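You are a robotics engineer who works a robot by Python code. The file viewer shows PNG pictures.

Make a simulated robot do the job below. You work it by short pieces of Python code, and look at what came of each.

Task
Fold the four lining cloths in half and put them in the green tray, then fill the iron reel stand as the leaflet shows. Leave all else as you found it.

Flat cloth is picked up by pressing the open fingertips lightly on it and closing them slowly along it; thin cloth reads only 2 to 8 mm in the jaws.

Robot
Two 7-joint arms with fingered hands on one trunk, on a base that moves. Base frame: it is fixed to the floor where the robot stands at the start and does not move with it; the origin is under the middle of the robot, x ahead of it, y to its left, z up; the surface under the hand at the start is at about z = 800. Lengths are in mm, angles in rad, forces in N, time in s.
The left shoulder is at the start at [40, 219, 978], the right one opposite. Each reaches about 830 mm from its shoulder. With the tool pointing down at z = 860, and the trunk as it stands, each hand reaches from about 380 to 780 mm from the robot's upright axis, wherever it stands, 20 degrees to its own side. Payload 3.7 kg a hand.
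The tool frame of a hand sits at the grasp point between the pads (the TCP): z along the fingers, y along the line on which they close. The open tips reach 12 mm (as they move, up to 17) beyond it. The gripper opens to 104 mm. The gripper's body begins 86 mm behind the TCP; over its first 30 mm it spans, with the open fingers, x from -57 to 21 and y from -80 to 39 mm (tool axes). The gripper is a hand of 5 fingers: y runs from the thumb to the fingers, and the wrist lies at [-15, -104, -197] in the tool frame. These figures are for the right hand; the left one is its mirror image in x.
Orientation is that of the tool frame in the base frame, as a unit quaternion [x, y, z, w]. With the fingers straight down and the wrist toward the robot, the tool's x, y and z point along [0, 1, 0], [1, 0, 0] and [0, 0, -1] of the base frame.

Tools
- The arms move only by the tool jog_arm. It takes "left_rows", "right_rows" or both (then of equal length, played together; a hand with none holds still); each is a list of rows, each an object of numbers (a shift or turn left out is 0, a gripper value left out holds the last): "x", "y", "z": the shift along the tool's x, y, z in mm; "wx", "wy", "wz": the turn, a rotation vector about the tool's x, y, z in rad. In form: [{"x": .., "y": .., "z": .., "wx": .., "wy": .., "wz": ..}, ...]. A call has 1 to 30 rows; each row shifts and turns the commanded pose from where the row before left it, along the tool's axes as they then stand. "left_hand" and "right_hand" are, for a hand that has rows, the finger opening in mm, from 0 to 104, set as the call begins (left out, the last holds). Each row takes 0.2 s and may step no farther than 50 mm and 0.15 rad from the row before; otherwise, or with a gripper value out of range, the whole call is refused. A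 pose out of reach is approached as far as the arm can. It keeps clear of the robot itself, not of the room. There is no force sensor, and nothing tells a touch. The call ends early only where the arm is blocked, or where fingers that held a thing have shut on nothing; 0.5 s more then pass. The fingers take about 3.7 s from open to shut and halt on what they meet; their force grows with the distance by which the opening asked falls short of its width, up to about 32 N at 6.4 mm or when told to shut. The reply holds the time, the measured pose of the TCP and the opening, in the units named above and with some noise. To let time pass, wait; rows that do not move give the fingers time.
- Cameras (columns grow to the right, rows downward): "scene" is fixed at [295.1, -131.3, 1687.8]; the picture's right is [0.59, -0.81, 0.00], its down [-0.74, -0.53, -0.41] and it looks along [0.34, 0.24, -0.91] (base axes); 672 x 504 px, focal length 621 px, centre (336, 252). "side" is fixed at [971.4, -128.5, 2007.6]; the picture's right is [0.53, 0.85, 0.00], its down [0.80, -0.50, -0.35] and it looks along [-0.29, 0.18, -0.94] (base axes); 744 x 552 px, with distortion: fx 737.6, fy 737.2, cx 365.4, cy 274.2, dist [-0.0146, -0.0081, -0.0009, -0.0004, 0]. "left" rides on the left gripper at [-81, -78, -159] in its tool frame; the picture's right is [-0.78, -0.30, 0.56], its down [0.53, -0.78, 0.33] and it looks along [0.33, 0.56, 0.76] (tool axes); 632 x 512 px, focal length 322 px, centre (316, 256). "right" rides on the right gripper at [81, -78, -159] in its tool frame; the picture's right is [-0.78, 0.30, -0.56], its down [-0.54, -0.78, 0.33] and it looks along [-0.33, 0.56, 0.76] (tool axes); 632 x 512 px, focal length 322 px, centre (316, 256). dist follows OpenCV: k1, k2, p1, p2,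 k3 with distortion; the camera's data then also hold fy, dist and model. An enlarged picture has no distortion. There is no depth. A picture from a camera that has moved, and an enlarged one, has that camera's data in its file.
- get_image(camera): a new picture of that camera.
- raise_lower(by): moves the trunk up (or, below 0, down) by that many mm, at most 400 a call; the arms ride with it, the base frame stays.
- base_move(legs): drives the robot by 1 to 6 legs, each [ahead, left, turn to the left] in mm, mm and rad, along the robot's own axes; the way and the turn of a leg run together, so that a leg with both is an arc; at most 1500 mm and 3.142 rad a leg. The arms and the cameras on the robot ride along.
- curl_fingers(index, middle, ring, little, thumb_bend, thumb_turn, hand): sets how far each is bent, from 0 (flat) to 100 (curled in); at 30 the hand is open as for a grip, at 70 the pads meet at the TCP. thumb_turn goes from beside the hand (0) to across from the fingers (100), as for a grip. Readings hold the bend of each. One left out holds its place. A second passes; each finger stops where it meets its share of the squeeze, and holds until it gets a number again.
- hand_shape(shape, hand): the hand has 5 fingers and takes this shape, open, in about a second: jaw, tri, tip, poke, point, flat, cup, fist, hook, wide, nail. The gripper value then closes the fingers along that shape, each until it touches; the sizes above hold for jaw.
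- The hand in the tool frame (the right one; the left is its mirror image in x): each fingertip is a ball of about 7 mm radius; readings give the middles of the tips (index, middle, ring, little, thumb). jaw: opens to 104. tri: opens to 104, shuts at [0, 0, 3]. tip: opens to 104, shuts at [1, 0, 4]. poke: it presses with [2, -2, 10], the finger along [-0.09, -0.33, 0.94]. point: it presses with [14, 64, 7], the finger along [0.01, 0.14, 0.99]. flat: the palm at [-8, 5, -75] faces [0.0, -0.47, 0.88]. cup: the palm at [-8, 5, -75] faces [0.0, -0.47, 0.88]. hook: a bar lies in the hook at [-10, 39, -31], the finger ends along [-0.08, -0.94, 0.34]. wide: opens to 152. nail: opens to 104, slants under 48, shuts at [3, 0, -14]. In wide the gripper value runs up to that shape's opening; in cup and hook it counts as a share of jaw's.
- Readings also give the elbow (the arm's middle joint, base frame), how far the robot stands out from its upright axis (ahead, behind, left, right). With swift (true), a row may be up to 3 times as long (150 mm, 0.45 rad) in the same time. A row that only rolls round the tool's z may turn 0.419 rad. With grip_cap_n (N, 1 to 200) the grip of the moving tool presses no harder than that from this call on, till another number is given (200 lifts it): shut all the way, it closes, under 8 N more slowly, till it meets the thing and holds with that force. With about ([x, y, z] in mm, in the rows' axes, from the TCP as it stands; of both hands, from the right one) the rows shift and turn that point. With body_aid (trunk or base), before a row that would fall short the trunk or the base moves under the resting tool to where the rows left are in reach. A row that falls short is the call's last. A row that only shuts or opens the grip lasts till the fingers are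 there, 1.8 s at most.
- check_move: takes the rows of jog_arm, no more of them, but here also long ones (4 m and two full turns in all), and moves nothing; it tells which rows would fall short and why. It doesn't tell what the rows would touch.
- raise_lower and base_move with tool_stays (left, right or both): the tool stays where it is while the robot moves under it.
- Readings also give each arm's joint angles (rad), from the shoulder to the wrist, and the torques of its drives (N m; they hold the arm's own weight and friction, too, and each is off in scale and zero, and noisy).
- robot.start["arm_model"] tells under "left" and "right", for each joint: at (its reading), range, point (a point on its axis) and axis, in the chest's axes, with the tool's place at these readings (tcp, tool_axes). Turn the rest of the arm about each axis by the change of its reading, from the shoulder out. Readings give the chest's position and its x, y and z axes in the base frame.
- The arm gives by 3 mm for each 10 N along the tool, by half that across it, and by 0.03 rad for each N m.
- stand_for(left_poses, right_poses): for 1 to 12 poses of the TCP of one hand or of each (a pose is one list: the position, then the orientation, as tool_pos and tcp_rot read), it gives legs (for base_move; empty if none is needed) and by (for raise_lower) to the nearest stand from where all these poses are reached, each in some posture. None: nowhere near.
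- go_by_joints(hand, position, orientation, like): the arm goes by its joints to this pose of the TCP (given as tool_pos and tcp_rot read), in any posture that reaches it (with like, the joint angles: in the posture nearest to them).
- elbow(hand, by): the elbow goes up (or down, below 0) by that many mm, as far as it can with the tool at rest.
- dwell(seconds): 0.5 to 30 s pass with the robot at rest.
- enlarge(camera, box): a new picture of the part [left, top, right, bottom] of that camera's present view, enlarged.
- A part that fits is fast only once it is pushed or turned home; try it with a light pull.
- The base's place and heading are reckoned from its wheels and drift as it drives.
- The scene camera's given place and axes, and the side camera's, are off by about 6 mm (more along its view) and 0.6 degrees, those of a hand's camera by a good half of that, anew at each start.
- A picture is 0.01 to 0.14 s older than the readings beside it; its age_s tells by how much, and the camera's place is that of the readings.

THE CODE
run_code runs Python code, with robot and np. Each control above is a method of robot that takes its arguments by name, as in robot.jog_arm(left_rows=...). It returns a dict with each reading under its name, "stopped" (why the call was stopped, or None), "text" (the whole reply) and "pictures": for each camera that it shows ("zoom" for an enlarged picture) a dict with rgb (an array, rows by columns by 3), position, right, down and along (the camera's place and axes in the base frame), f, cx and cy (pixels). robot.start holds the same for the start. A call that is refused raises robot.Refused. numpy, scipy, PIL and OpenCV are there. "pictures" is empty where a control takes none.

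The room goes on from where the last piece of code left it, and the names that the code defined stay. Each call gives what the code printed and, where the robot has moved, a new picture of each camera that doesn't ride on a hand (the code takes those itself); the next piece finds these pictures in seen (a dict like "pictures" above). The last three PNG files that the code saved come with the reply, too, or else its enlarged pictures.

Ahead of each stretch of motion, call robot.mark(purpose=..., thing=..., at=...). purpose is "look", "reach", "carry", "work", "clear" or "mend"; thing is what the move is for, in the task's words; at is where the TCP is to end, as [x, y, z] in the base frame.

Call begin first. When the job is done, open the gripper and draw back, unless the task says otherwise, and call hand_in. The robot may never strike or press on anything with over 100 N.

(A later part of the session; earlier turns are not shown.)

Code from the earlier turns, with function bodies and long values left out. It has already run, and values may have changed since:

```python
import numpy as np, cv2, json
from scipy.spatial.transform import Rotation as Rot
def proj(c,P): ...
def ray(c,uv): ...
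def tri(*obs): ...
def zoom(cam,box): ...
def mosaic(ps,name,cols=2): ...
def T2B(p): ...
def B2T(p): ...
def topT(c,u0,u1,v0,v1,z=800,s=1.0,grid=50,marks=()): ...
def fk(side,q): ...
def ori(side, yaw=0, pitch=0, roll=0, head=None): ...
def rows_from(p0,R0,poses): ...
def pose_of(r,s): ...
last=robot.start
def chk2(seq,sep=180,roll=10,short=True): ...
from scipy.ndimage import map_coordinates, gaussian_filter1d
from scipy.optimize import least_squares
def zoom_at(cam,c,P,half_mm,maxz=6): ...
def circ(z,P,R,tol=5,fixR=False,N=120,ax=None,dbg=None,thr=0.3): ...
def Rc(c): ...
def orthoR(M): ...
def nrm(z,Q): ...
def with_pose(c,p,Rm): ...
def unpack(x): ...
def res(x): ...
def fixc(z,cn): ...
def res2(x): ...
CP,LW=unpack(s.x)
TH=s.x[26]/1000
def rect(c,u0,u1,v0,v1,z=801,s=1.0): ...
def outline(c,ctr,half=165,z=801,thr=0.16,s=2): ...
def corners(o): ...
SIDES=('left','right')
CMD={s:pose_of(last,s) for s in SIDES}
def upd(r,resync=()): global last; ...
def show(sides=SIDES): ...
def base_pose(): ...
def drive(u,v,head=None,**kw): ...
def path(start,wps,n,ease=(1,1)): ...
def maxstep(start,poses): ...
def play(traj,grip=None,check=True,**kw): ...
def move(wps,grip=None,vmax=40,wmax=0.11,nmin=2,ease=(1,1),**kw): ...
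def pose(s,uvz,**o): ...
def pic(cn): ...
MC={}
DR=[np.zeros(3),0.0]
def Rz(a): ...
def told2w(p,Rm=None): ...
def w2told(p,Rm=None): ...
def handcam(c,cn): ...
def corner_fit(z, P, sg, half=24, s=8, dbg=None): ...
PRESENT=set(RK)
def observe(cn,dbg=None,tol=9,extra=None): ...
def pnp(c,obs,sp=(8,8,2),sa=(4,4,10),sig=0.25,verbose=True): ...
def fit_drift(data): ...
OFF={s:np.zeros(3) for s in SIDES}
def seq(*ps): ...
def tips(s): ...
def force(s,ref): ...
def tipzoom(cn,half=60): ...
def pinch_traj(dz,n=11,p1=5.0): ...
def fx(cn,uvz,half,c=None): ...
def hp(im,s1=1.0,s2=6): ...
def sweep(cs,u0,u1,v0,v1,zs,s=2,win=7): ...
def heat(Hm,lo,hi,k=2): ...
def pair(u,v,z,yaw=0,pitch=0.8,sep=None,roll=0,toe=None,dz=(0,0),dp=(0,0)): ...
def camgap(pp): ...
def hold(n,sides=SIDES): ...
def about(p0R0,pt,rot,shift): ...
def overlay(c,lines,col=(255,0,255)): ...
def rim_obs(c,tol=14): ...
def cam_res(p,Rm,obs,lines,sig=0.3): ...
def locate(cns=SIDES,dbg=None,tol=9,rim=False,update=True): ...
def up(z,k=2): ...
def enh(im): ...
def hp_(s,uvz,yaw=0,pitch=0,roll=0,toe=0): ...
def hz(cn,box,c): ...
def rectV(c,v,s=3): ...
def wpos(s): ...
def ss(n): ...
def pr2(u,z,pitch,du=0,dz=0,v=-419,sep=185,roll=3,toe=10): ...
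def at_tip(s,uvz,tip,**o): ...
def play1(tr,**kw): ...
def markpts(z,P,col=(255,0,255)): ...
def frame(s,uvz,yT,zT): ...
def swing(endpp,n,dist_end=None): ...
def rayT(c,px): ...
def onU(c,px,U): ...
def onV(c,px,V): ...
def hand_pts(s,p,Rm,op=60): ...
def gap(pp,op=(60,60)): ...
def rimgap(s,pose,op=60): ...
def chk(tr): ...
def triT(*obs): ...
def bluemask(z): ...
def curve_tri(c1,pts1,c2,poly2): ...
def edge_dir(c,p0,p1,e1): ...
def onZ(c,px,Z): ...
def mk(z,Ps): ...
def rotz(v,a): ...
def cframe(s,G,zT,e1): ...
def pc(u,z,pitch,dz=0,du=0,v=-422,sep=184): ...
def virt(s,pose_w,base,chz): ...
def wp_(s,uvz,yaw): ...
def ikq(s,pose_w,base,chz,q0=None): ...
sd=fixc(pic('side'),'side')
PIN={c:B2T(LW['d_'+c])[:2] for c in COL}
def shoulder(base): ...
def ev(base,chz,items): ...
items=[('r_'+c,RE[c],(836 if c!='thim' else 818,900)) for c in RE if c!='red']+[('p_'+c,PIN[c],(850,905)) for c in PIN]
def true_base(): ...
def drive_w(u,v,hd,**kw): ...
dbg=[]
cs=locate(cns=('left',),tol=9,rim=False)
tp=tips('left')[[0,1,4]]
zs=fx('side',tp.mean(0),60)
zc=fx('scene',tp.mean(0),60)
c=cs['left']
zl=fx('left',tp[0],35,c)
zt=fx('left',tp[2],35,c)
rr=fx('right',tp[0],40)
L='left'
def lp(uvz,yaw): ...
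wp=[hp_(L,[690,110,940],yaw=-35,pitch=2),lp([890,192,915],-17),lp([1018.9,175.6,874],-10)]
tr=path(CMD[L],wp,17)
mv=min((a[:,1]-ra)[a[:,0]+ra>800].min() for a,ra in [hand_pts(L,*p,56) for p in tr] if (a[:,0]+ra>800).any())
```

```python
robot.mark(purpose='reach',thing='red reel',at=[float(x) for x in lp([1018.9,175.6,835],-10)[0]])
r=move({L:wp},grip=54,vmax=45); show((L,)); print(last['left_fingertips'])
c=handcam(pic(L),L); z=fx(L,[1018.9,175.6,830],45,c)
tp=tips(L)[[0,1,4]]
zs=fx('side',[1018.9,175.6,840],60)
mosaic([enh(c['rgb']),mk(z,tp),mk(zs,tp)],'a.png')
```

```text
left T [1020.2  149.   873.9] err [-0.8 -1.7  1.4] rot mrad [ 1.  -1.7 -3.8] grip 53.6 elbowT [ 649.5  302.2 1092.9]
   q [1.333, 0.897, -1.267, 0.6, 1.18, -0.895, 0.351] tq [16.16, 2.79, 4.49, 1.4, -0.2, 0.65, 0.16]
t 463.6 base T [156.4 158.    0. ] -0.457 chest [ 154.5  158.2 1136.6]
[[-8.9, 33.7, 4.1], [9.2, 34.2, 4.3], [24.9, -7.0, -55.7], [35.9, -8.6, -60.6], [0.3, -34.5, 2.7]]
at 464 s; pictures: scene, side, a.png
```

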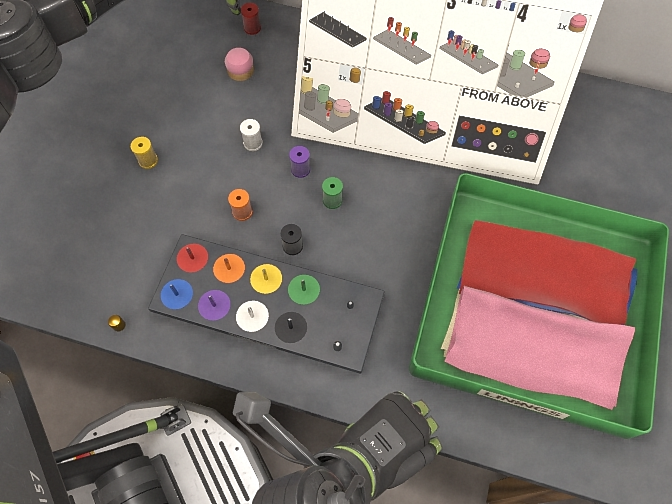

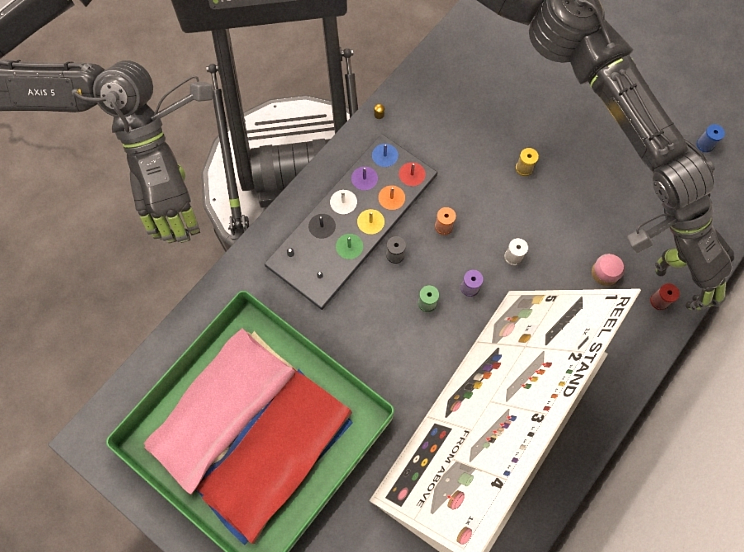

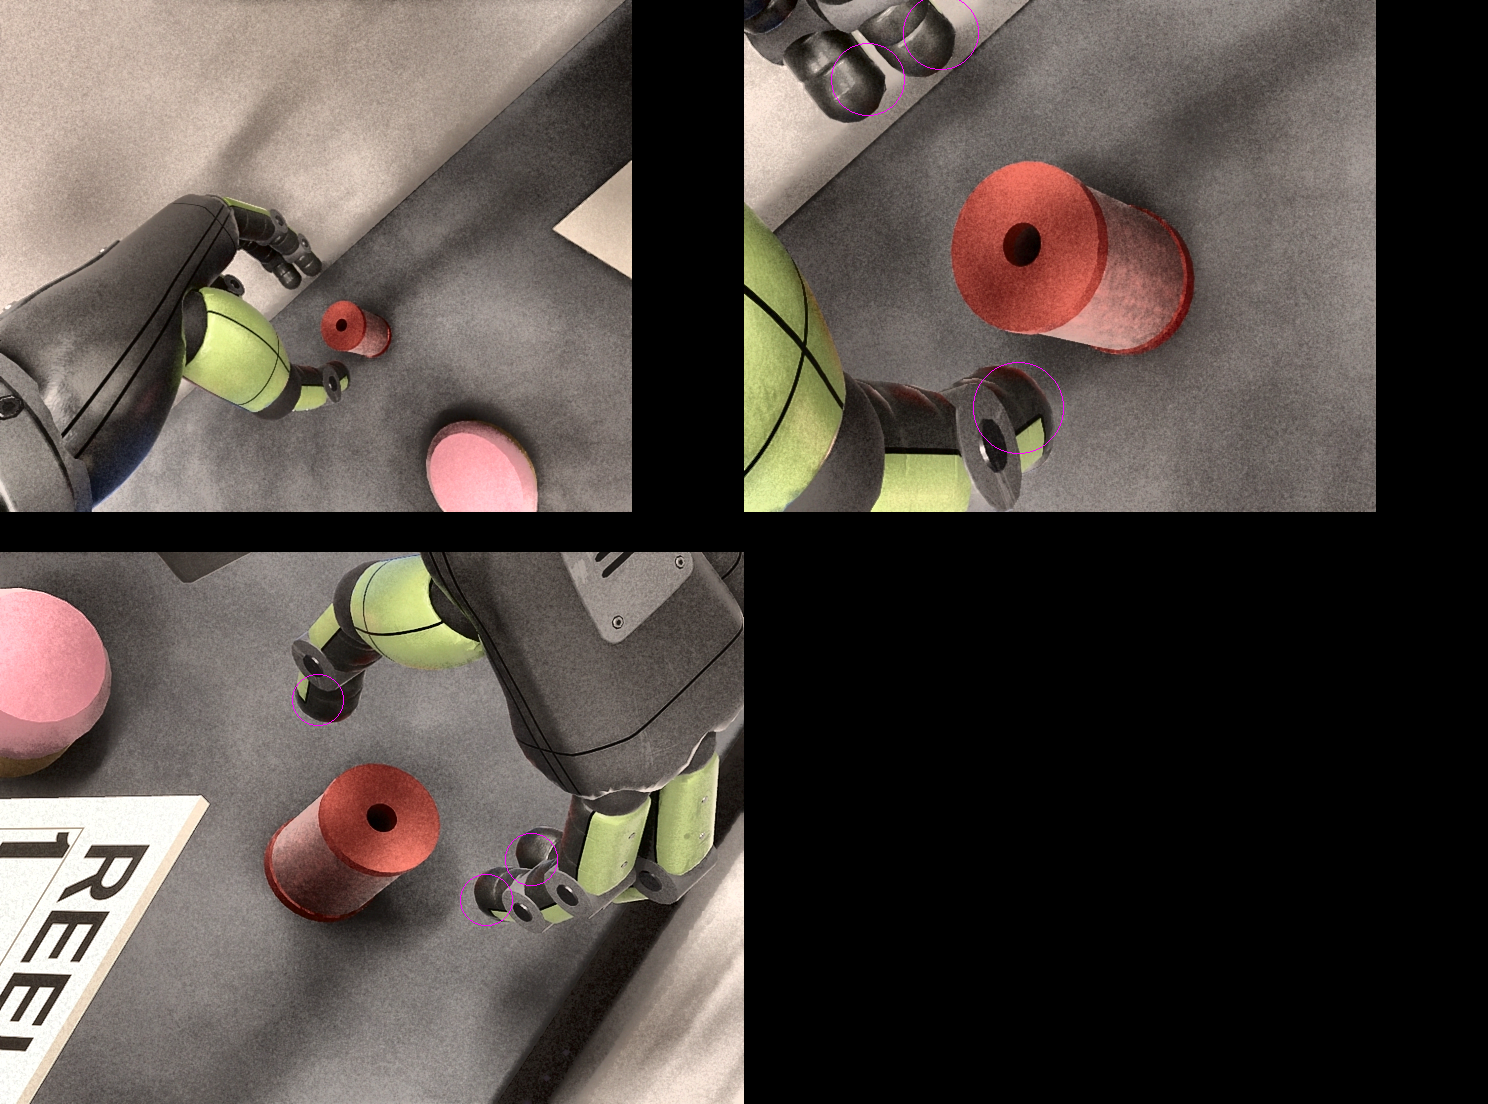

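```python
def snap(cn):
    global last
    r=robot.get_image(camera=cn)
    if 'left_tool_pos' in r: last=r
    return r['pictures'][cn]
r=robot.get_image(camera=L); print([k for k in r.keys()][:8])
def basis(ax):
    e1=np.cross([0,1,0.],ax); e1/=np.linalg.norm(e1); return e1,np.cross(ax,e1)
def contour(spec,P,ax,cpos,N=72):
    """spec: list of (kind,...) ; returns 3D points and outward 3D directions"""
    e1,e2=basis(ax); Q=[];D=[];ID=[]
    v=cpos-P; v=v-ax*(v@ax); a0=np.arctan2(v@e2,v@e1)
    for i,sp in enumerate(spec):
        if sp[0]=='c':
            _,h,R,half=sp; n=max(16,int(N*half/180*min(1,R/8))); an=a0+np.radians(half)*((np.arange(n)+0.5)/n*2-1)
            d=np.outer(np.cos(an),e1)+np.outer(np.sin(an),e2); Q.append(P+ax*h+R*d); D.append(d); ID+=[i]*n
        else:
            _,h0,h1,R=sp; da=np.arccos(R/np.linalg.norm(v))
            for sg in (-1,1):
                d=np.cos(a0+sg*da)*e1+np.sin(a0+sg*da)*e2; hs=np.linspace(h0,h1,14); Q.append(P+np.outer(hs,ax)+R*d); D.append(np.tile(d,(14,1))); ID+=[i]*14
    return np.vstack(Q),np.vstack(D),np.array(ID)
def edges(z,Q,D,t):
    if '_L' not in z: z['_L']=np.log(cv2.GaussianBlur(np.asarray(z['rgb']).astype(np.float32),(0,0),1.2)+20)
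    im=z['_L']; rr=np.arange(-t,t+1e-6,0.05); uv=proj(z,Q[:,None]+D[:,None]*rr[None,:,None])
    ok=((uv[...,0]>2)&(uv[...,0]<im.shape[1]-3)&(uv[...,1]>2)&(uv[...,1]<im.shape[0]-3)).all(1)
    S=np.stack([map_coordinates(im[...,k],[uv[...,1]-0.5,uv[...,0]-0.5],order=1,mode='nearest') for k in range(3)],-1)
    G=np.linalg.norm(gaussian_filter1d(S,2,axis=1,order=1,mode='nearest'),axis=-1); k=G.argmax(1)
    ok&=(k>0)&(k<len(rr)-1)&(G.max(1)>0.004)
    return uv[np.arange(len(k)),k],ok,G
def tang_n(z,Q,D,ax,ID,spec):
    T=np.where(np.array([spec[i][0]=='c' for i in ID])[:,None],np.cross(ax,D),ax)
    t=proj(z,Q+0.1*T)-proj(z,Q); t/=np.linalg.norm(t,axis=1)[:,None]; return np.stack([-t[:,1],t[:,0]],1)
REEL=[('c',46,16,180),('c',46,4,180),('c',0,16,80)]
def fit_obj(zs,spec,P,ax=(0,0,1.),free='xyz',tols=(2.5,1.5,0.8,0.5),prior=None,dbg=None,coarse=0):
    P=np.array(P,float); ax=np.array(ax,float); H=max(s[1] if s[0]=='c' else s[2] for s in spec)
    if coarse:
        g=np.arange(-coarse,coarse+.01,0.5); best=(-1,None)
        for z in zs:
            if '_L' not in z: edges(z,P[None],np.array([[1.,0,0]]),1)
            if '_g' not in z:
                b=cv2.GaussianBlur(z['_L'],(0,0),1.5); z['_g']=(cv2.Sobel(b,cv2.CV_32F,1,0)/8,cv2.Sobel(b,cv2.CV_32F,0,1)/8)
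        off=np.array([[a,b,0] for a in g for b in g]); sc=np.zeros(len(off))
        for z in zs:
            Q,D,ID=contour(spec,P,ax,z['position']); n=tang_n(z,Q,D,ax,ID,spec); uv=proj(z,Q[None]+off[:,None]).round().astype(int)
            gx,gy=z['_g']; i=np.clip(uv[...,1],0,gx.shape[0]-1); j=np.clip(uv[...,0],0,gx.shape[1]-1); X,Y=gx[i,j],gy[i,j]
            rad=np.linalg.norm(X*n[None,:,0,None]+Y*n[None,:,1,None],axis=-1); tan=np.linalg.norm(-X*n[None,:,1,None]+Y*n[None,:,0,None],axis=-1)
            sc+=np.clip(rad-2*tan,0,0.03).sum(1)
        P=P+off[sc.argmax()]
    P0=P.copy()
    for t in tols:
        obs=[]
        for z in zs:
            Q,D,ID=contour(spec,P,ax,z['position']); uv,ok,_=edges(z,Q,D,t); n=tang_n(z,Q,D,ax,ID,spec)
            obs.append((z,Q[ok],uv[ok],n[ok],((Q[ok]-z['position'])@z['along'])/z['f'],len(Q),ID[ok]))
        C=P+ax*H/2
        def ap(x,Q): return (Q-C)@Rot.from_rotvec([x[3]/H,x[4]/H,0]).as_matrix().T+C+x[:3]
        w=np.array([0.02,0.02,0.02 if 'z' in free else 100,0.02 if 't' in free else 100,0.02 if 't' in free else 100])
        def f(x): return np.concatenate([((proj(z,ap(x,Q))-uv)*n).sum(1)*s for z,Q,uv,n,s,_,_ in obs]+[x*w])
        s_=least_squares(f,np.zeros(5),loss='cauchy',f_scale=0.12 if t<1 else 0.3)
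        P=ap(s_.x,P[None])[0]; ax=Rot.from_rotvec([s_.x[3]/H,s_.x[4]/H,0]).apply(ax)
    res=s_.fun[:-5]; info=[]; k=0
    for z,Q,uv,n,s,N,ID in obs:
        r=res[k:k+len(Q)]; k+=len(Q); inl=abs(r)<0.25; info.append((np.bincount(ID[inl],minlength=len(spec)).tolist(),N,round(float(np.sqrt(np.mean(r[inl]**2))),3) if inl.any() else None))
        if dbg is not None:
            I=enh(np.asarray(z['rgb'])).copy()
            for q in proj(z,contour(spec,P,ax,z['position'])[0]): cv2.circle(I,(int(q[0]),int(q[1])),1,(0,255,255),-1)
            dbg.append(I)
    return P,ax,info
def toolw(s):
    return told2w(*pose_of(last,s))
def intool(s,P,ax=None):
    p,Rm=toolw(s); return Rm.T@(P-p) if ax is None else (Rm.T@(P-p),Rm.T@ax)
c=handcam(snap(L),L); z=fx(L,[1018.9,175.6,823],38,c); show((L,))
dbg=[]
for fr in ('xy','xyz','xyzt'):
    P,ax,info=fit_obj([z],REEL,T2B([1018.9,175.6,800]),free=fr,coarse=8,dbg=dbg); print(fr,B2T(P).round(2),B2T(ax).round(4),info,intool(L,P).round(2))
tp=tips(L)[[0,1,4]]
mosaic(dbg[1:]+[mk(fx(L,tp.mean(0),50,c),tp),mk(fx('side',[1018.9,175.6,840],60),tp)],'a.png')
```

```text
['stopped', 'text', 'taken', 'pictures']
left T [1020.2  149.   873.9] err [-0.8 -1.7  1.4] rot mrad [ 1.  -1.7 -3.8] grip 53.6 elbowT [ 649.5  302.2 1092.9]
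   q [1.333, 0.897, -1.267, 0.6, 1.18, -0.895, 0.351] tq [16.16, 2.79, 4.49, 1.4, -0.2, 0.65, 0.16]
t 463.6 base T [156.4 158.    0. ] -0.457 chest [ 154.5  158.2 1136.6]
xy [1018.2  175.8  800. ] [0. 0. 1.] [([69, 36, 32], 140, 0.106)] [ 1.8 -0.4 73.9]
xyz [1017.7  175.4  801. ] [-0. -0.  1.] [([70, 36, 31], 140, 0.064)] [ 1.4 -0.8 72.9]
xyzt [1017.8  175.3  801.1] [-0.  0.  1.] [([70, 36, 32], 140, 0.064)] [ 1.3 -0.7 72.8]
at 464 s; pictures: a.png
```

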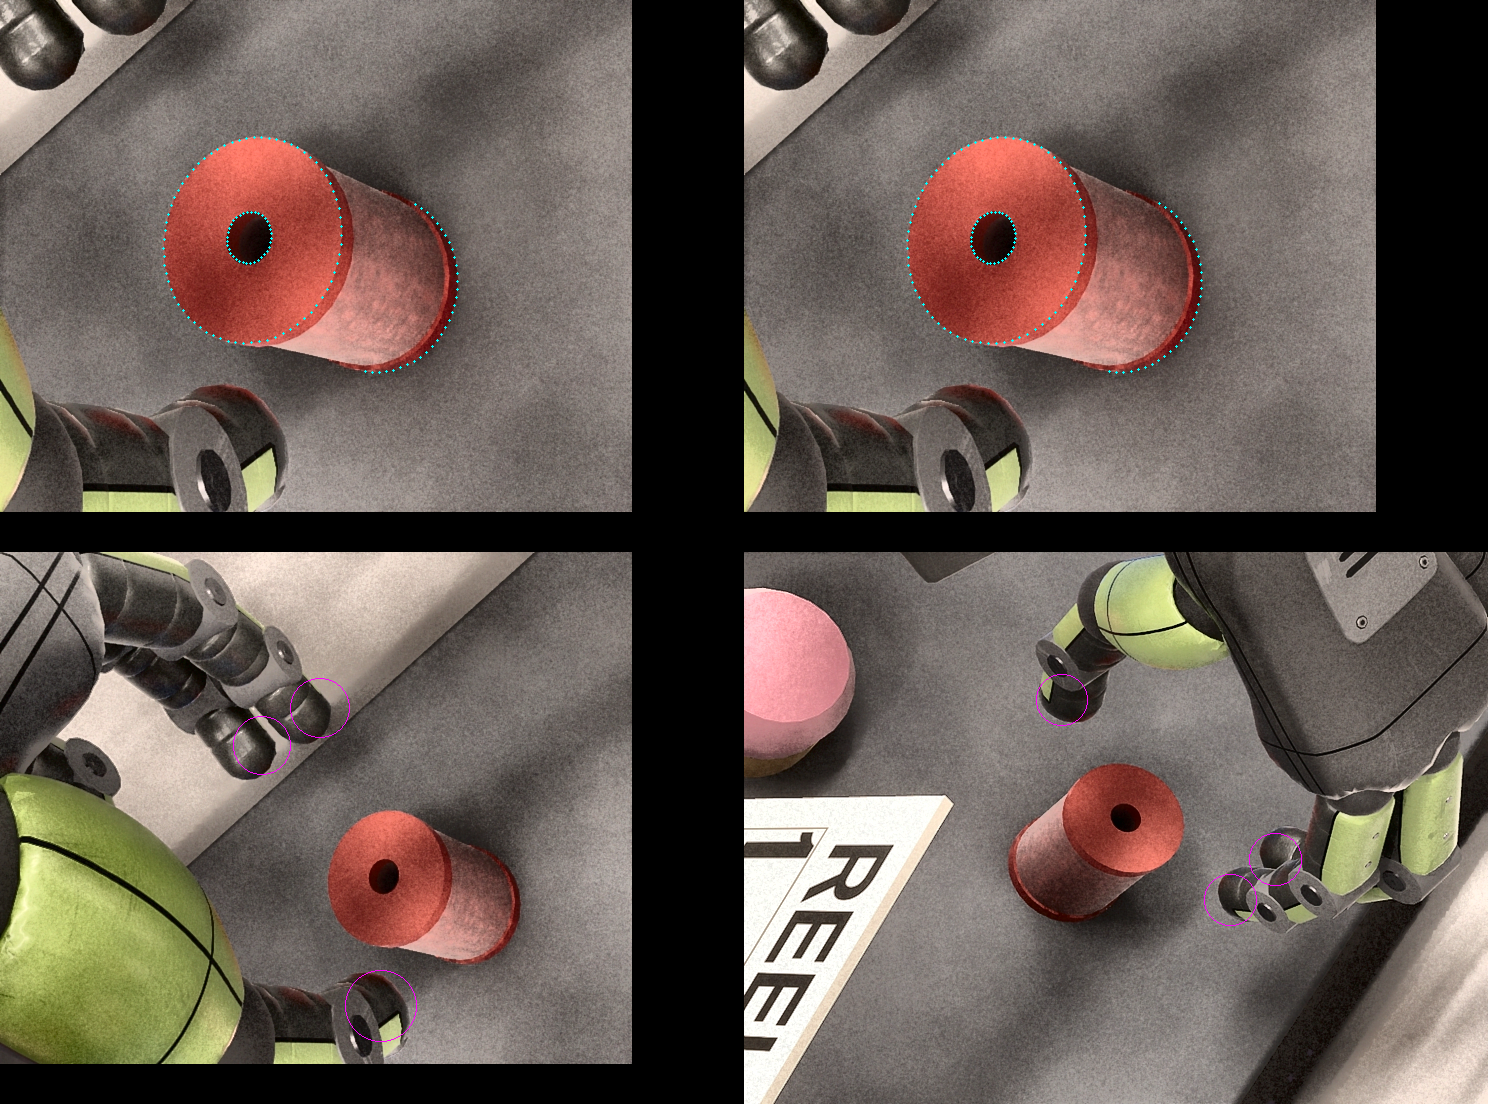

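```python
CT={}
for s in SIDES:
    ps=[];Rs=[]
    for r in [robot.start,last]:
        if s in r.get('pictures',{}):
            c_=r['pictures'][s]; p,Rm=pose_of(r,s); ps.append(Rm.T@(c_['position']-p)); Rs.append(Rm.T@orthoR(Rc(c_)))
    print(s,np.round(ps,2).tolist(),[np.round(Rot.from_matrix(x).as_rotvec(),4).tolist() for x in Rs])
    CT[s]=(np.mean(ps,0),Rot.from_matrix(Rs).mean().as_matrix())
def told_from_cam(s,raw):
    Rm=orthoR(Rc(raw))@CT[s][1].T; return raw['position']-Rm@CT[s][0],Rm
for i in range(4):
    raw=pic(L); p,Rm=told_from_cam(L,raw); print(B2T(p-CMD[L][0]).round(2),(Rot.from_matrix(Rm@CMD[L][1].T).as_rotvec()*1000).round(1))
np.set_printoptions(precision=3,suppress=True)
c=handcam(raw,L); pw,Rw=told2w(p,Rm); tp=B2T(np.array(last['left_fingertips'])[[0,1,4]]@Rw.T+pw)
z=fx(L,[1018.9,175.6,823],38,c); P,ax,info=fit_obj([z],REEL,T2B([1018.9,175.6,800]),free='xyz',coarse=8); print(Rw.T@(P-pw),B2T(P))
mosaic([mk(fx(L,tp[:2].mean(0),25,c),tp),mk(fx(L,tp[2],25,c),tp),mk(fx('side',[1018.9,175.6,860],45),tp+OFF[L])],'a.png')
```

```text
left [[-80.85, -79.89, -158.68]] [[-0.6697, -0.672, -2.508]]
right [[81.1, -78.9, -157.39]] [[-0.6751, 0.6731, 2.5039]]
[-0.7 -1.6  1.2] [ 3.4 -1.  -1.7]
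[-0.7 -1.6  1.2] [ 3.4 -1.  -1.7]
[-0.7 -1.6  1.2] [ 3.4 -1.  -1.7]
[-0.7 -1.6  1.2] [ 3.4 -1.  -1.7]
[ 1.136 -0.922 72.679] [1017.73   175.428  801.026]
at 464 s; pictures: a.png
```

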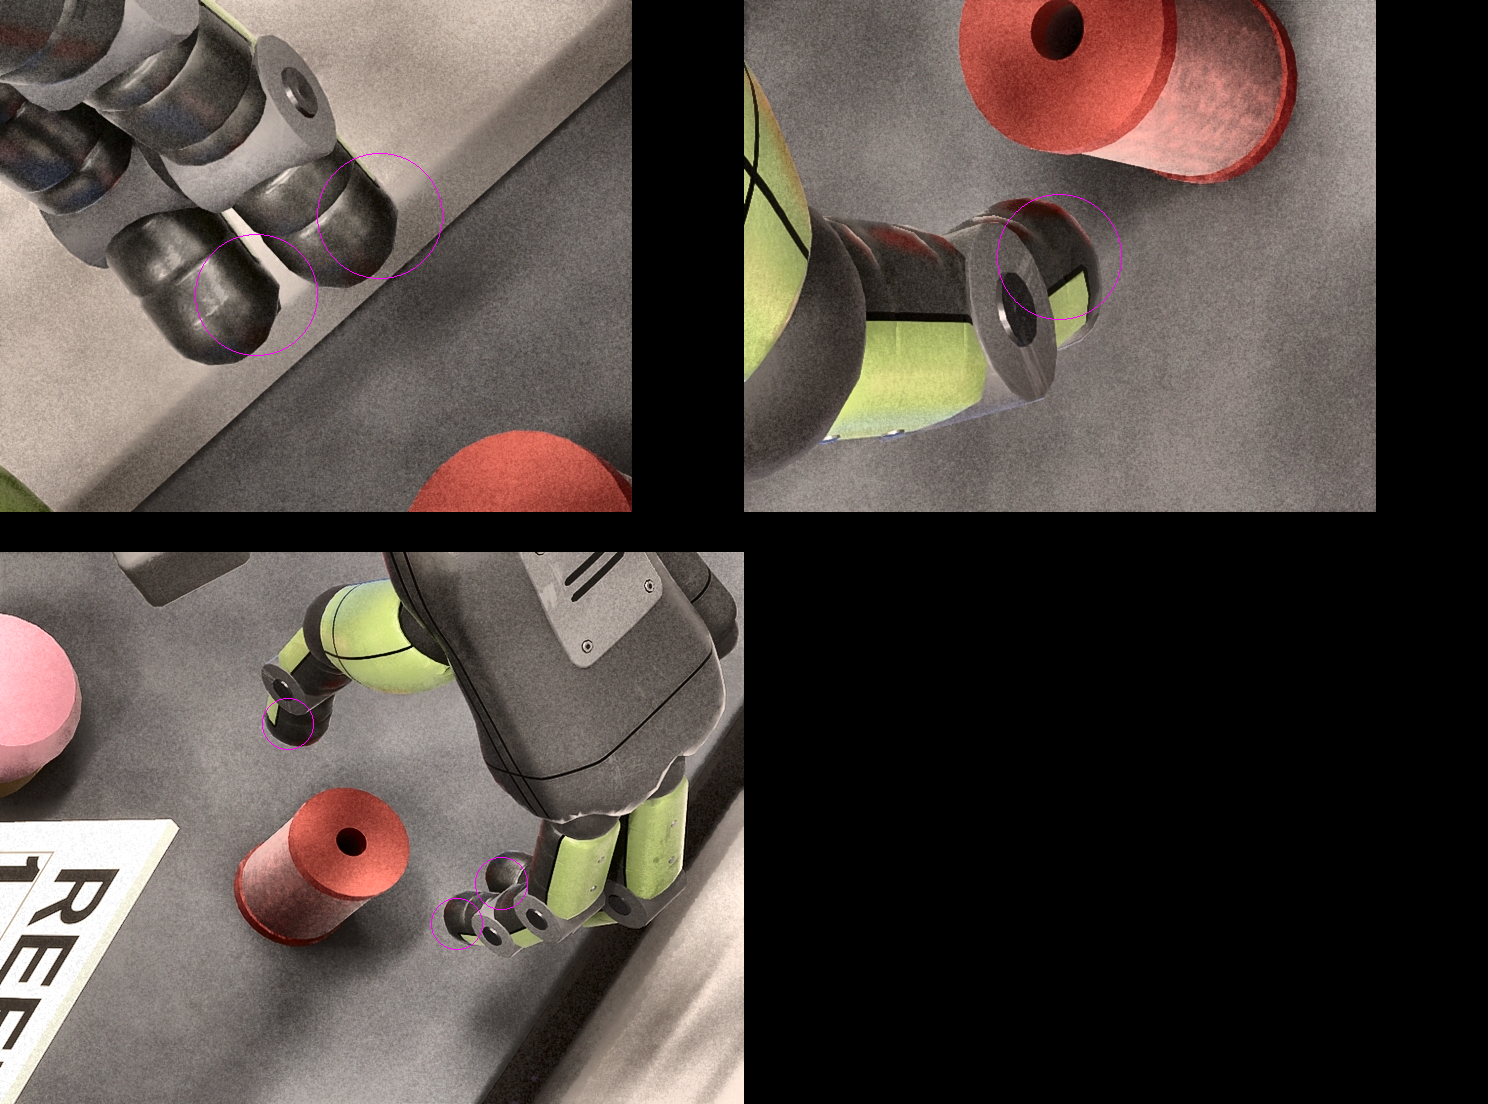

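```python
CT[L]=(np.array([-81.,-78.4,-159.]),CT[L][1])
def shifted(s,d,rv=None):
    p,Rm=CMD[s]; return (p+Rm@np.array(d,float),Rm)
def measure_in_tool(s,spec,guess,free='xyz',coarse=6,half=38,dbg=None,ax=(0,0,-1.),tols=(2.5,1.5,0.8,0.5)):
    """guess: bottom centre in the tool frame; returns bottom centre and axis in the tool frame"""
    raw=pic(s); c=handcam(raw,s); pw,Rw=told2w(*told_from_cam(s,raw)); P=pw+Rw@np.array(guess,float); a=Rw@np.array(ax,float)
    H=max(x[1] if x[0]=='c' else x[2] for x in spec)
    z=fx(s,B2T(P+a*H/2),half,c); P,a,info=fit_obj([z],spec,P,a if 't' in free else (0,0,1.),free=free,coarse=coarse,dbg=dbg,tols=tols)
    return Rw.T@(P-pw),Rw.T@a,info
b,a,info=measure_in_tool(L,REEL,[1,-1,73]); print(b,a,info)
GR=np.array([1.5,0.5,35.])
tgt=shifted(L,b-GR)
r=move({L:[tgt]},grip=48,vmax=14,nmin=4)
dbg=[]; b,a,info=measure_in_tool(L,REEL,GR,dbg=dbg); print(b,a,info)
r=play1({L:[CMD[L]]*1},left_hand=18.,grip_cap_n=10); show((L,)); print(last['left_fingertips'],last['left_bend'])
b,a,info=measure_in_tool(L,REEL,GR,free='xyzt',dbg=dbg); print(b,a,info)
mosaic(dbg+[enh(fx('side',[1018.9,175.6,840],45)['rgb'])],'a.png')
```

```text
[ 0.979  0.59  72.367] [ 0.003  0.001 -1.   ] [([67, 36, 32], 140, 0.06)]
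[ 2.093  0.24  35.058] [ 0.003  0.001 -1.   ] [([71, 36, 31], 140, 0.065)]
left T [1020.493  147.931  836.5  ] err [-0.564 -2.243  1.367] rot mrad [ 0.983 -1.742 -3.847] grip 29.2 elbowT [ 647.34   290.113 1076.1  ]
   q [1.267, 0.846, -1.243, 0.515, 1.197, -0.817, 0.316] tq [15.8, 4.26, 4.31, 0.88, -0.16, 0.76, 0.12]
t 466.0 base T [156.38  157.963   0.   ] -0.457 chest [ 154.55   158.185 1136.6  ]
[[-8.5, 20.9, 3.0], [10.1, 20.7, 2.8], [25.0, -7.3, -60.7], [35.9, -8.5, -66.0], [0.1, -19.3, 2.0]] [61.0, 61.0, 98.0, 99.0, 58.0, 100.0]
[ 6.373  4.427 36.335] [-0.044  0.014 -0.999] [([54, 36, 29], 140, 0.125)]
at 466 s; pictures: scene, side, a.png
```

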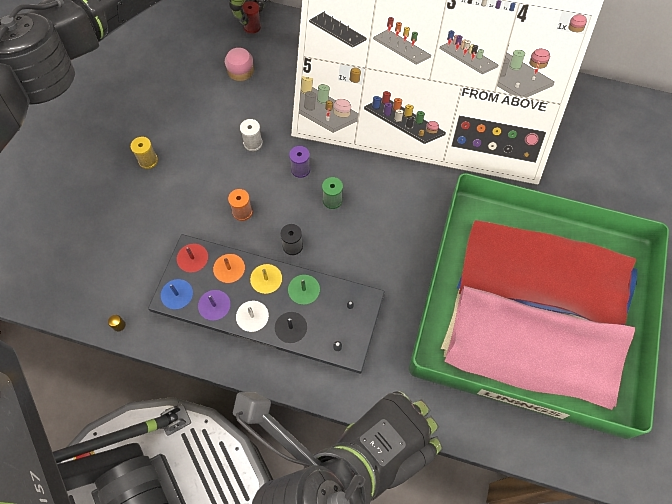

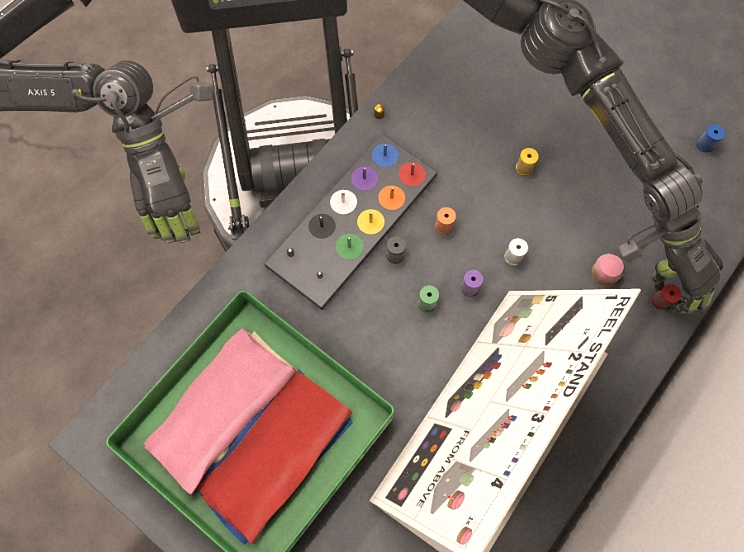

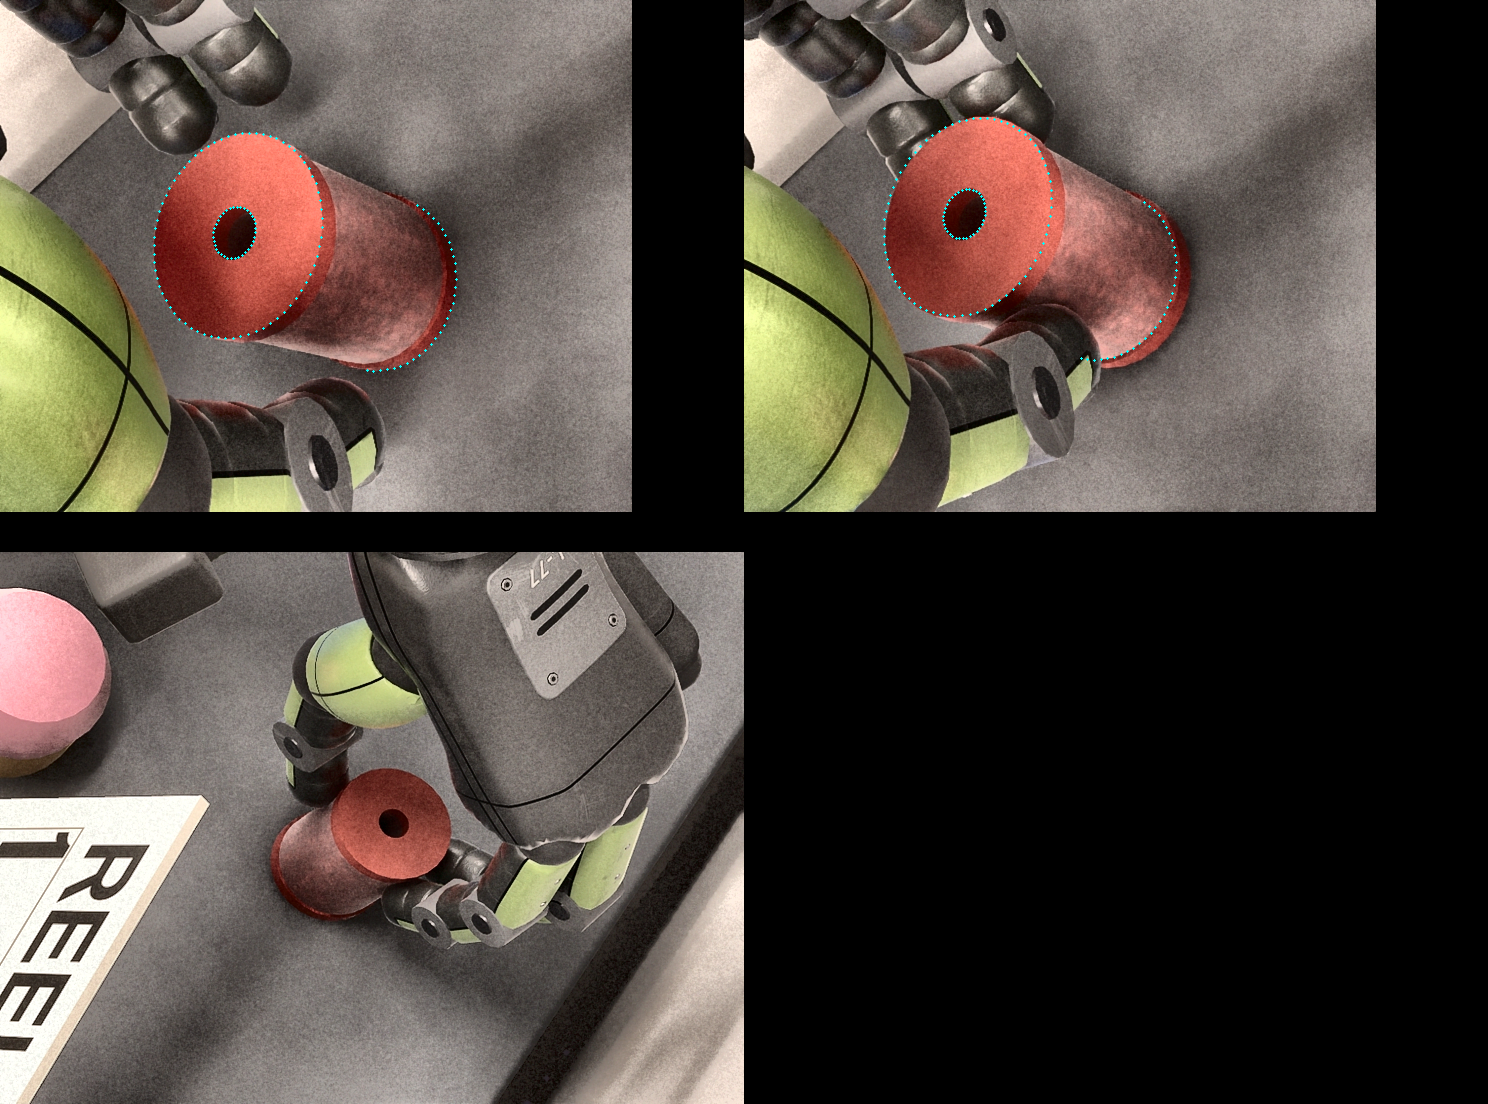

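```python
REEL2=[('c',46,16,180),('c',46,4,180),('c',0,16,80),('c',43,16,70),('c',3,15,70),('s',7,30,15)]
def fit_multi(zs,spec,P,ax,dbg=None,coarse=6,spread=(-0.08,0,0.08),H=46):
    # top first, then several tilts about the top
    top=[s for s in spec if s[0]=='c' and s[1]==H]
    P,_,_=fit_obj(zs,top,P,ax,free='xy',coarse=coarse,tols=(1.0,0.6)); T=P+np.array(ax)*H; best=None
    for a in spread:
        for b in spread:
            a2=np.array(ax)+[a,b,0]; a2/=np.linalg.norm(a2)
            Q,a3,info=fit_obj(zs,spec,T-a2*H,a2,free='xyzt',tols=(1.5,0.8,0.5,0.4))
            sc=sum(sum(i[0])*(1-2*(i[2] or 0.3)) for i in info)
            if best is None or sc>best[0]: best=(sc,Q,a3)
    return fit_obj(zs,spec,best[1],best[2],free='xyzt',tols=(0.4,),dbg=dbg)
def held(s,spec,guess,dbg=None,half=38,H=46,coarse=6,ax=(0,0,-1.),spread=(-0.08,0,0.08)):
    raw=pic(s); c=handcam(raw,s); pw,Rw=told2w(*told_from_cam(s,raw)); P=pw+Rw@np.array(guess,float); a=Rw@np.array(ax,float)
    z=fx(s,B2T(P+a*H/2),half,c); P,a,info=fit_multi([z],spec,P,a,dbg=dbg,H=H,coarse=coarse,spread=spread)
    return Rw.T@(P-pw),Rw.T@a,info
import time; t0=time.time()
dbg=[]; b,a,info=held(L,REEL2,[2,3,35],dbg); print(b,a,info,time.time()-t0)
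zs=fx('side',[1018.9,175.6,823],45); P,ax,info=fit_multi([zs],REEL2,T2B([1020,175.6,800]),(0,0,1.),dbg=dbg); print(B2T(P),B2T(ax),info, toolw(L)[1].T@ax)
mosaic(dbg,'a.png')
```

```text
[ 2.727  0.714 32.79 ] [-0.01   0.053 -0.999] [([69, 36, 31, 25, 28, 13], 224, 0.123)] 1.0667684078216553
[1019.579  176.065  802.298] [ 0.053 -0.026  0.998] [([68, 36, 32, 28, 26, 13], 224, 0.13)] [-0.015  0.058 -0.998]
at 466 s; pictures: a.png
```

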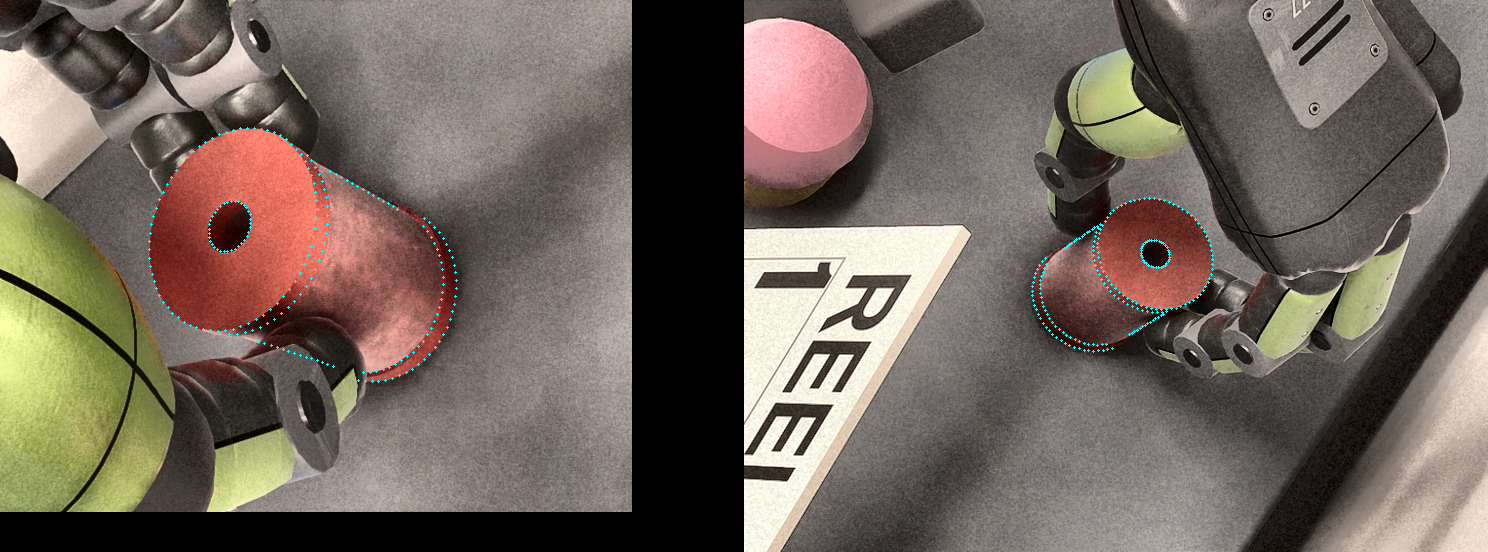

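```python
tb=true_base(); M=np.array([86,242.]); dM=M-tb[:2]; print(tb,dM)
e=np.array([*(PIN['red']-dM),915]); w0=wpos(L)
wp=[lp([w0[0]-3,w0[1]+1,870],-10),lp([950,188,912],-14),lp([760,140,925],-35),lp(e,-55)]
tr=path(CMD[L],wp,20)
print('min V beyond U=800',min((a[:,1]-ra)[a[:,0]+ra>800].min() for a,ra in [hand_pts(L,*p,30) for p in tr] if (a[:,0]+ra>800).any()))
robot.mark(purpose='carry',thing='red reel',at=[float(x) for x in T2B([*PIN['red'],848])])
r=move({L:wp},vmax=40); show((L,))
r=drive_w(M[0],M[1],tb[2]); show(); print(true_base())
dbg=[]; b,a,info=held(L,REEL2,[2.7,0.7,33],dbg); print(b,a,info)
PRESENT.discard('r_red')
cs=locate(cns=(L,),tol=9); print(true_base())
mosaic([enh(cs[L]['rgb'])]+dbg,'a.png')
```

```text
[154.364 157.578 -43.947] [-68.364  84.422]
min V beyond U=800 83.75666260863426
left T [606.676  -0.308 914.4  ] err [-1.552 -2.665  0.9  ] rot mrad [ 2.47  -3.731 -2.53 ] grip 25.1 elbowT [ 637.246  378.404 1101.8  ]
   q [1.307, 1.143, -1.361, 2.271, 0.937, -1.234, 0.991] tq [10.39, 2.45, 7.25, 0.6, -0.5, 0.51, 0.06]
t 470.5 base T [156.38  157.963   0.   ] -0.457 chest [ 153.218  158.018 1136.   ]
left T [543.464  83.505 914.3  ] err [0. 0. 0.] rot mrad [0. 0. 0.] grip 25.3 elbowT [ 573.436  462.322 1102.   ]
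   q [1.307, 1.145, -1.361, 2.271, 0.937, -1.234, 0.99] tq [10.6, 1.44, 7.13, 0.53, -0.52, 0.47, 0.08]
right T [ 282.1   -165.511  952.3  ] err [0. 0. 0.] rot mrad [0. 0. 0.] grip 26.7 elbowT [ -88.37  -253.119 1120.   ]
   q [1.47, 0.995, -1.449, 2.363, 0.871, -1.339, 1.251] tq [11.32, -0.84, 5.54, 1.03, -0.58, 0.46, 0.1]
t 472.2 base T [ 91.05  239.978   0.   ] -0.456 chest [  89.757  242.025 1135.9  ]
[ 86.664 237.648 -43.889]
[ 2.635  0.747 33.786] [ 0.001  0.035 -0.999] [([71, 36, 31, 22, 28, 21], 224, 0.127)]
drift T [ 2.871 -2.649  0.   ] mrad 30.3
  left rest [ 0.001  0.006 -0.593] [ 1.833 -3.523  0.046] ['r_yellow', 'r_green', 'r_black', 'd_black', 'd_red', 'd_green', 'd_purple', 'd_white', 'd_yellow', 'd_orange', 'd_blue'] rim 0 rms 0.05
[ 86.605 239.979 -43.828]
at 472 s; pictures: scene, side, a.png
```

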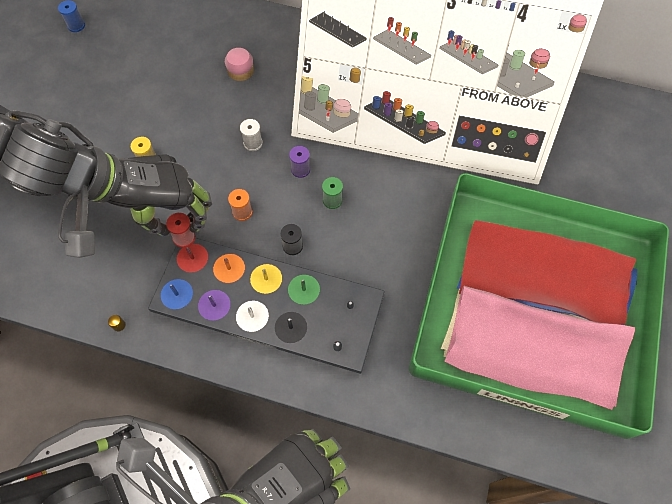

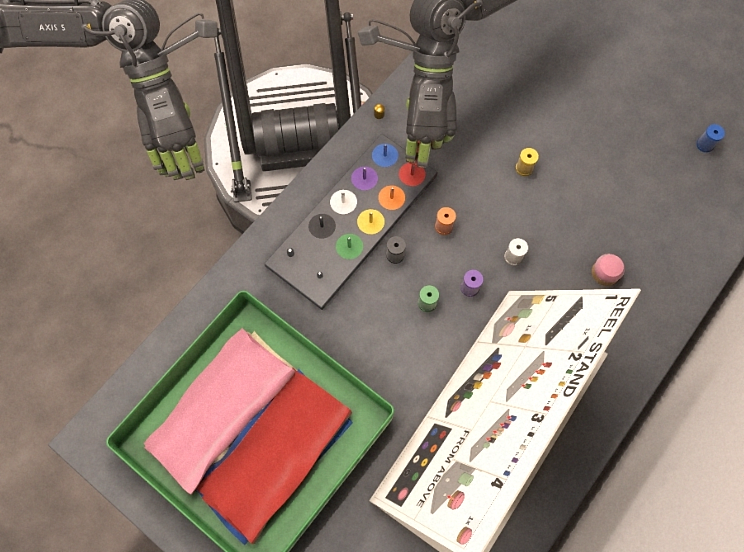

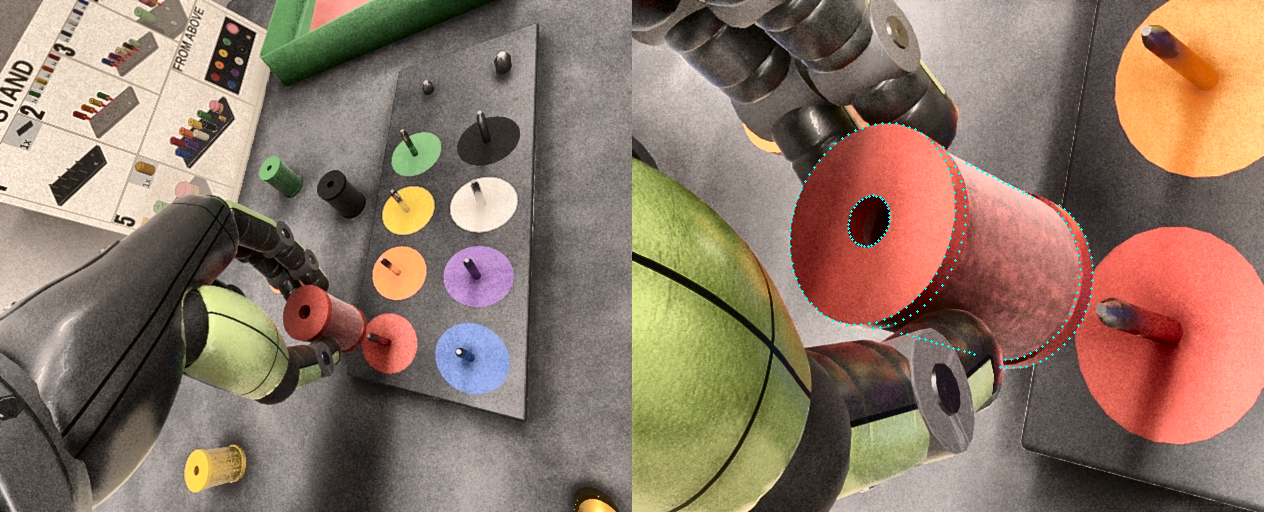

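```python
c=cs[L]; pw,Rw=told2w(*told_from_cam(L,pic(L))); P0=pw+Rw@b; a0=Rw@a
zh=fx(L,B2T(P0+a0*23),38,c); zc=fx('scene',B2T(P0+a0*23),45)
dbg=[]
P1,a1,i1=fit_multi([zh],REEL2,P0,a0,dbg=dbg); print('hand',B2T(P1),B2T(a1),i1)
P2,a2,i2=fit_multi([zc],REEL2,P0,a0,dbg=dbg); print('scene',B2T(P2),B2T(a2),i2)
P3,a3,i3=fit_obj([zh,zc],REEL2,P1,a1,free='xyzt',tols=(0.8,0.5)); print('both',B2T(P3),B2T(a3),i3)
# calibrate flange and thread
best=[]
for hf in (2.6,2.8,3,3.2,3.4,3.6):
  for Rt in (14.6,14.8,15,15.2,15.4):
    sp=[('c',46,16,180),('c',46,4,180),('c',0,16,80),('c',46-hf,16,70),('c',hf,Rt,70),('s',7,30,Rt)]
    Pp,ap_,ii=fit_obj([zh],sp,P1,a1,free='xyzt',tols=(0.5,0.4)); best.append((round(sum(ii[0][0])*(1-2*ii[0][2]),1),hf,Rt,ii[0][2],B2T(Pp).round(2).tolist(),B2T(ap_).round(3).tolist()))
for x in sorted(best)[::-1][:4]: print(x)
# discs in the scene camera
for k in ('red','orange','blue','green'):
    Q,r_,fr,rms=circ(fx('scene',B2T(LW['d_'+k]),40),LW['d_'+k],24.,tol=3); print(k,B2T(Q-LW['d_'+k]).round(2),round(r_,2),fr)
sh=[]
for k,R_ in (('cush',2.0),('thim',2.4)):
    zz=[fx(L,[*PIN[k],824],22,c),fx('scene',[*PIN[k],824],20),fx('side',[*PIN[k],824],20)]; sh.append(zz)
def crop(z,P,h=90,k=2):
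    u,v=proj(z,T2B(P)).round().astype(int); u0,v0=max(0,u-h),max(0,v-h); print((u0,v0),end=' '); return cv2.resize(enh(np.asarray(z['rgb']))[v0:v0+2*h,u0:u0+2*h],None,fx=k,fy=k,interpolation=cv2.INTER_CUBIC)
mosaic(dbg,'a.png'); mosaic([crop(z,[*PIN[k],822]) for k,zz in zip(('cush','thim'),sh) for z in zz],'b.png',3)
```

```text
hand [545.721  99.257 880.131] [ 0.011 -0.035  0.999] [([70, 36, 31, 20, 24, 18], 224, 0.113)]
scene [545.407  99.272 880.038] [ 0.012 -0.037  0.999] [([70, 36, 25, 28, 27, 20], 224, 0.131)]
both [545.512  99.204 880.23 ] [ 0.01  -0.036  0.999] [([64, 29, 30, 13, 15, 20], 224, 0.129), ([67, 36, 25, 6, 27, 9], 224, 0.129)]
(170.9, 3.6, 15.2, 0.097, [545.72, 99.19, 880.02], [0.013, -0.033, 0.999])
(170.6, 3.6, 15, 0.105, [545.53, 99.2, 880.2], [0.014, -0.033, 0.999])
(168.0, 3.4, 15, 0.113, [545.6, 99.17, 880.15], [0.013, -0.033, 0.999])
(164.1, 3.4, 15.2, 0.113, [545.72, 99.18, 880.01], [0.013, -0.033, 0.999])
red [-0.02 -0.03  0.  ] 24.05 0.9333333333333333
orange [-0.03 -0.02  0.  ] 24.0 1.0
blue [-0.01 -0.03  0.  ] 23.98 1.0
green [-0.01 -0.05  0.  ] 23.95 1.0
(np.int64(229), np.int64(176)) (np.int64(244), np.int64(167)) (np.int64(281), np.int64(189)) (np.int64(229), np.int64(178)) (np.int64(245), np.int64(161)) (np.int64(283), np.int64(190))
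at 472 s; pictures: a.png, b.png
```

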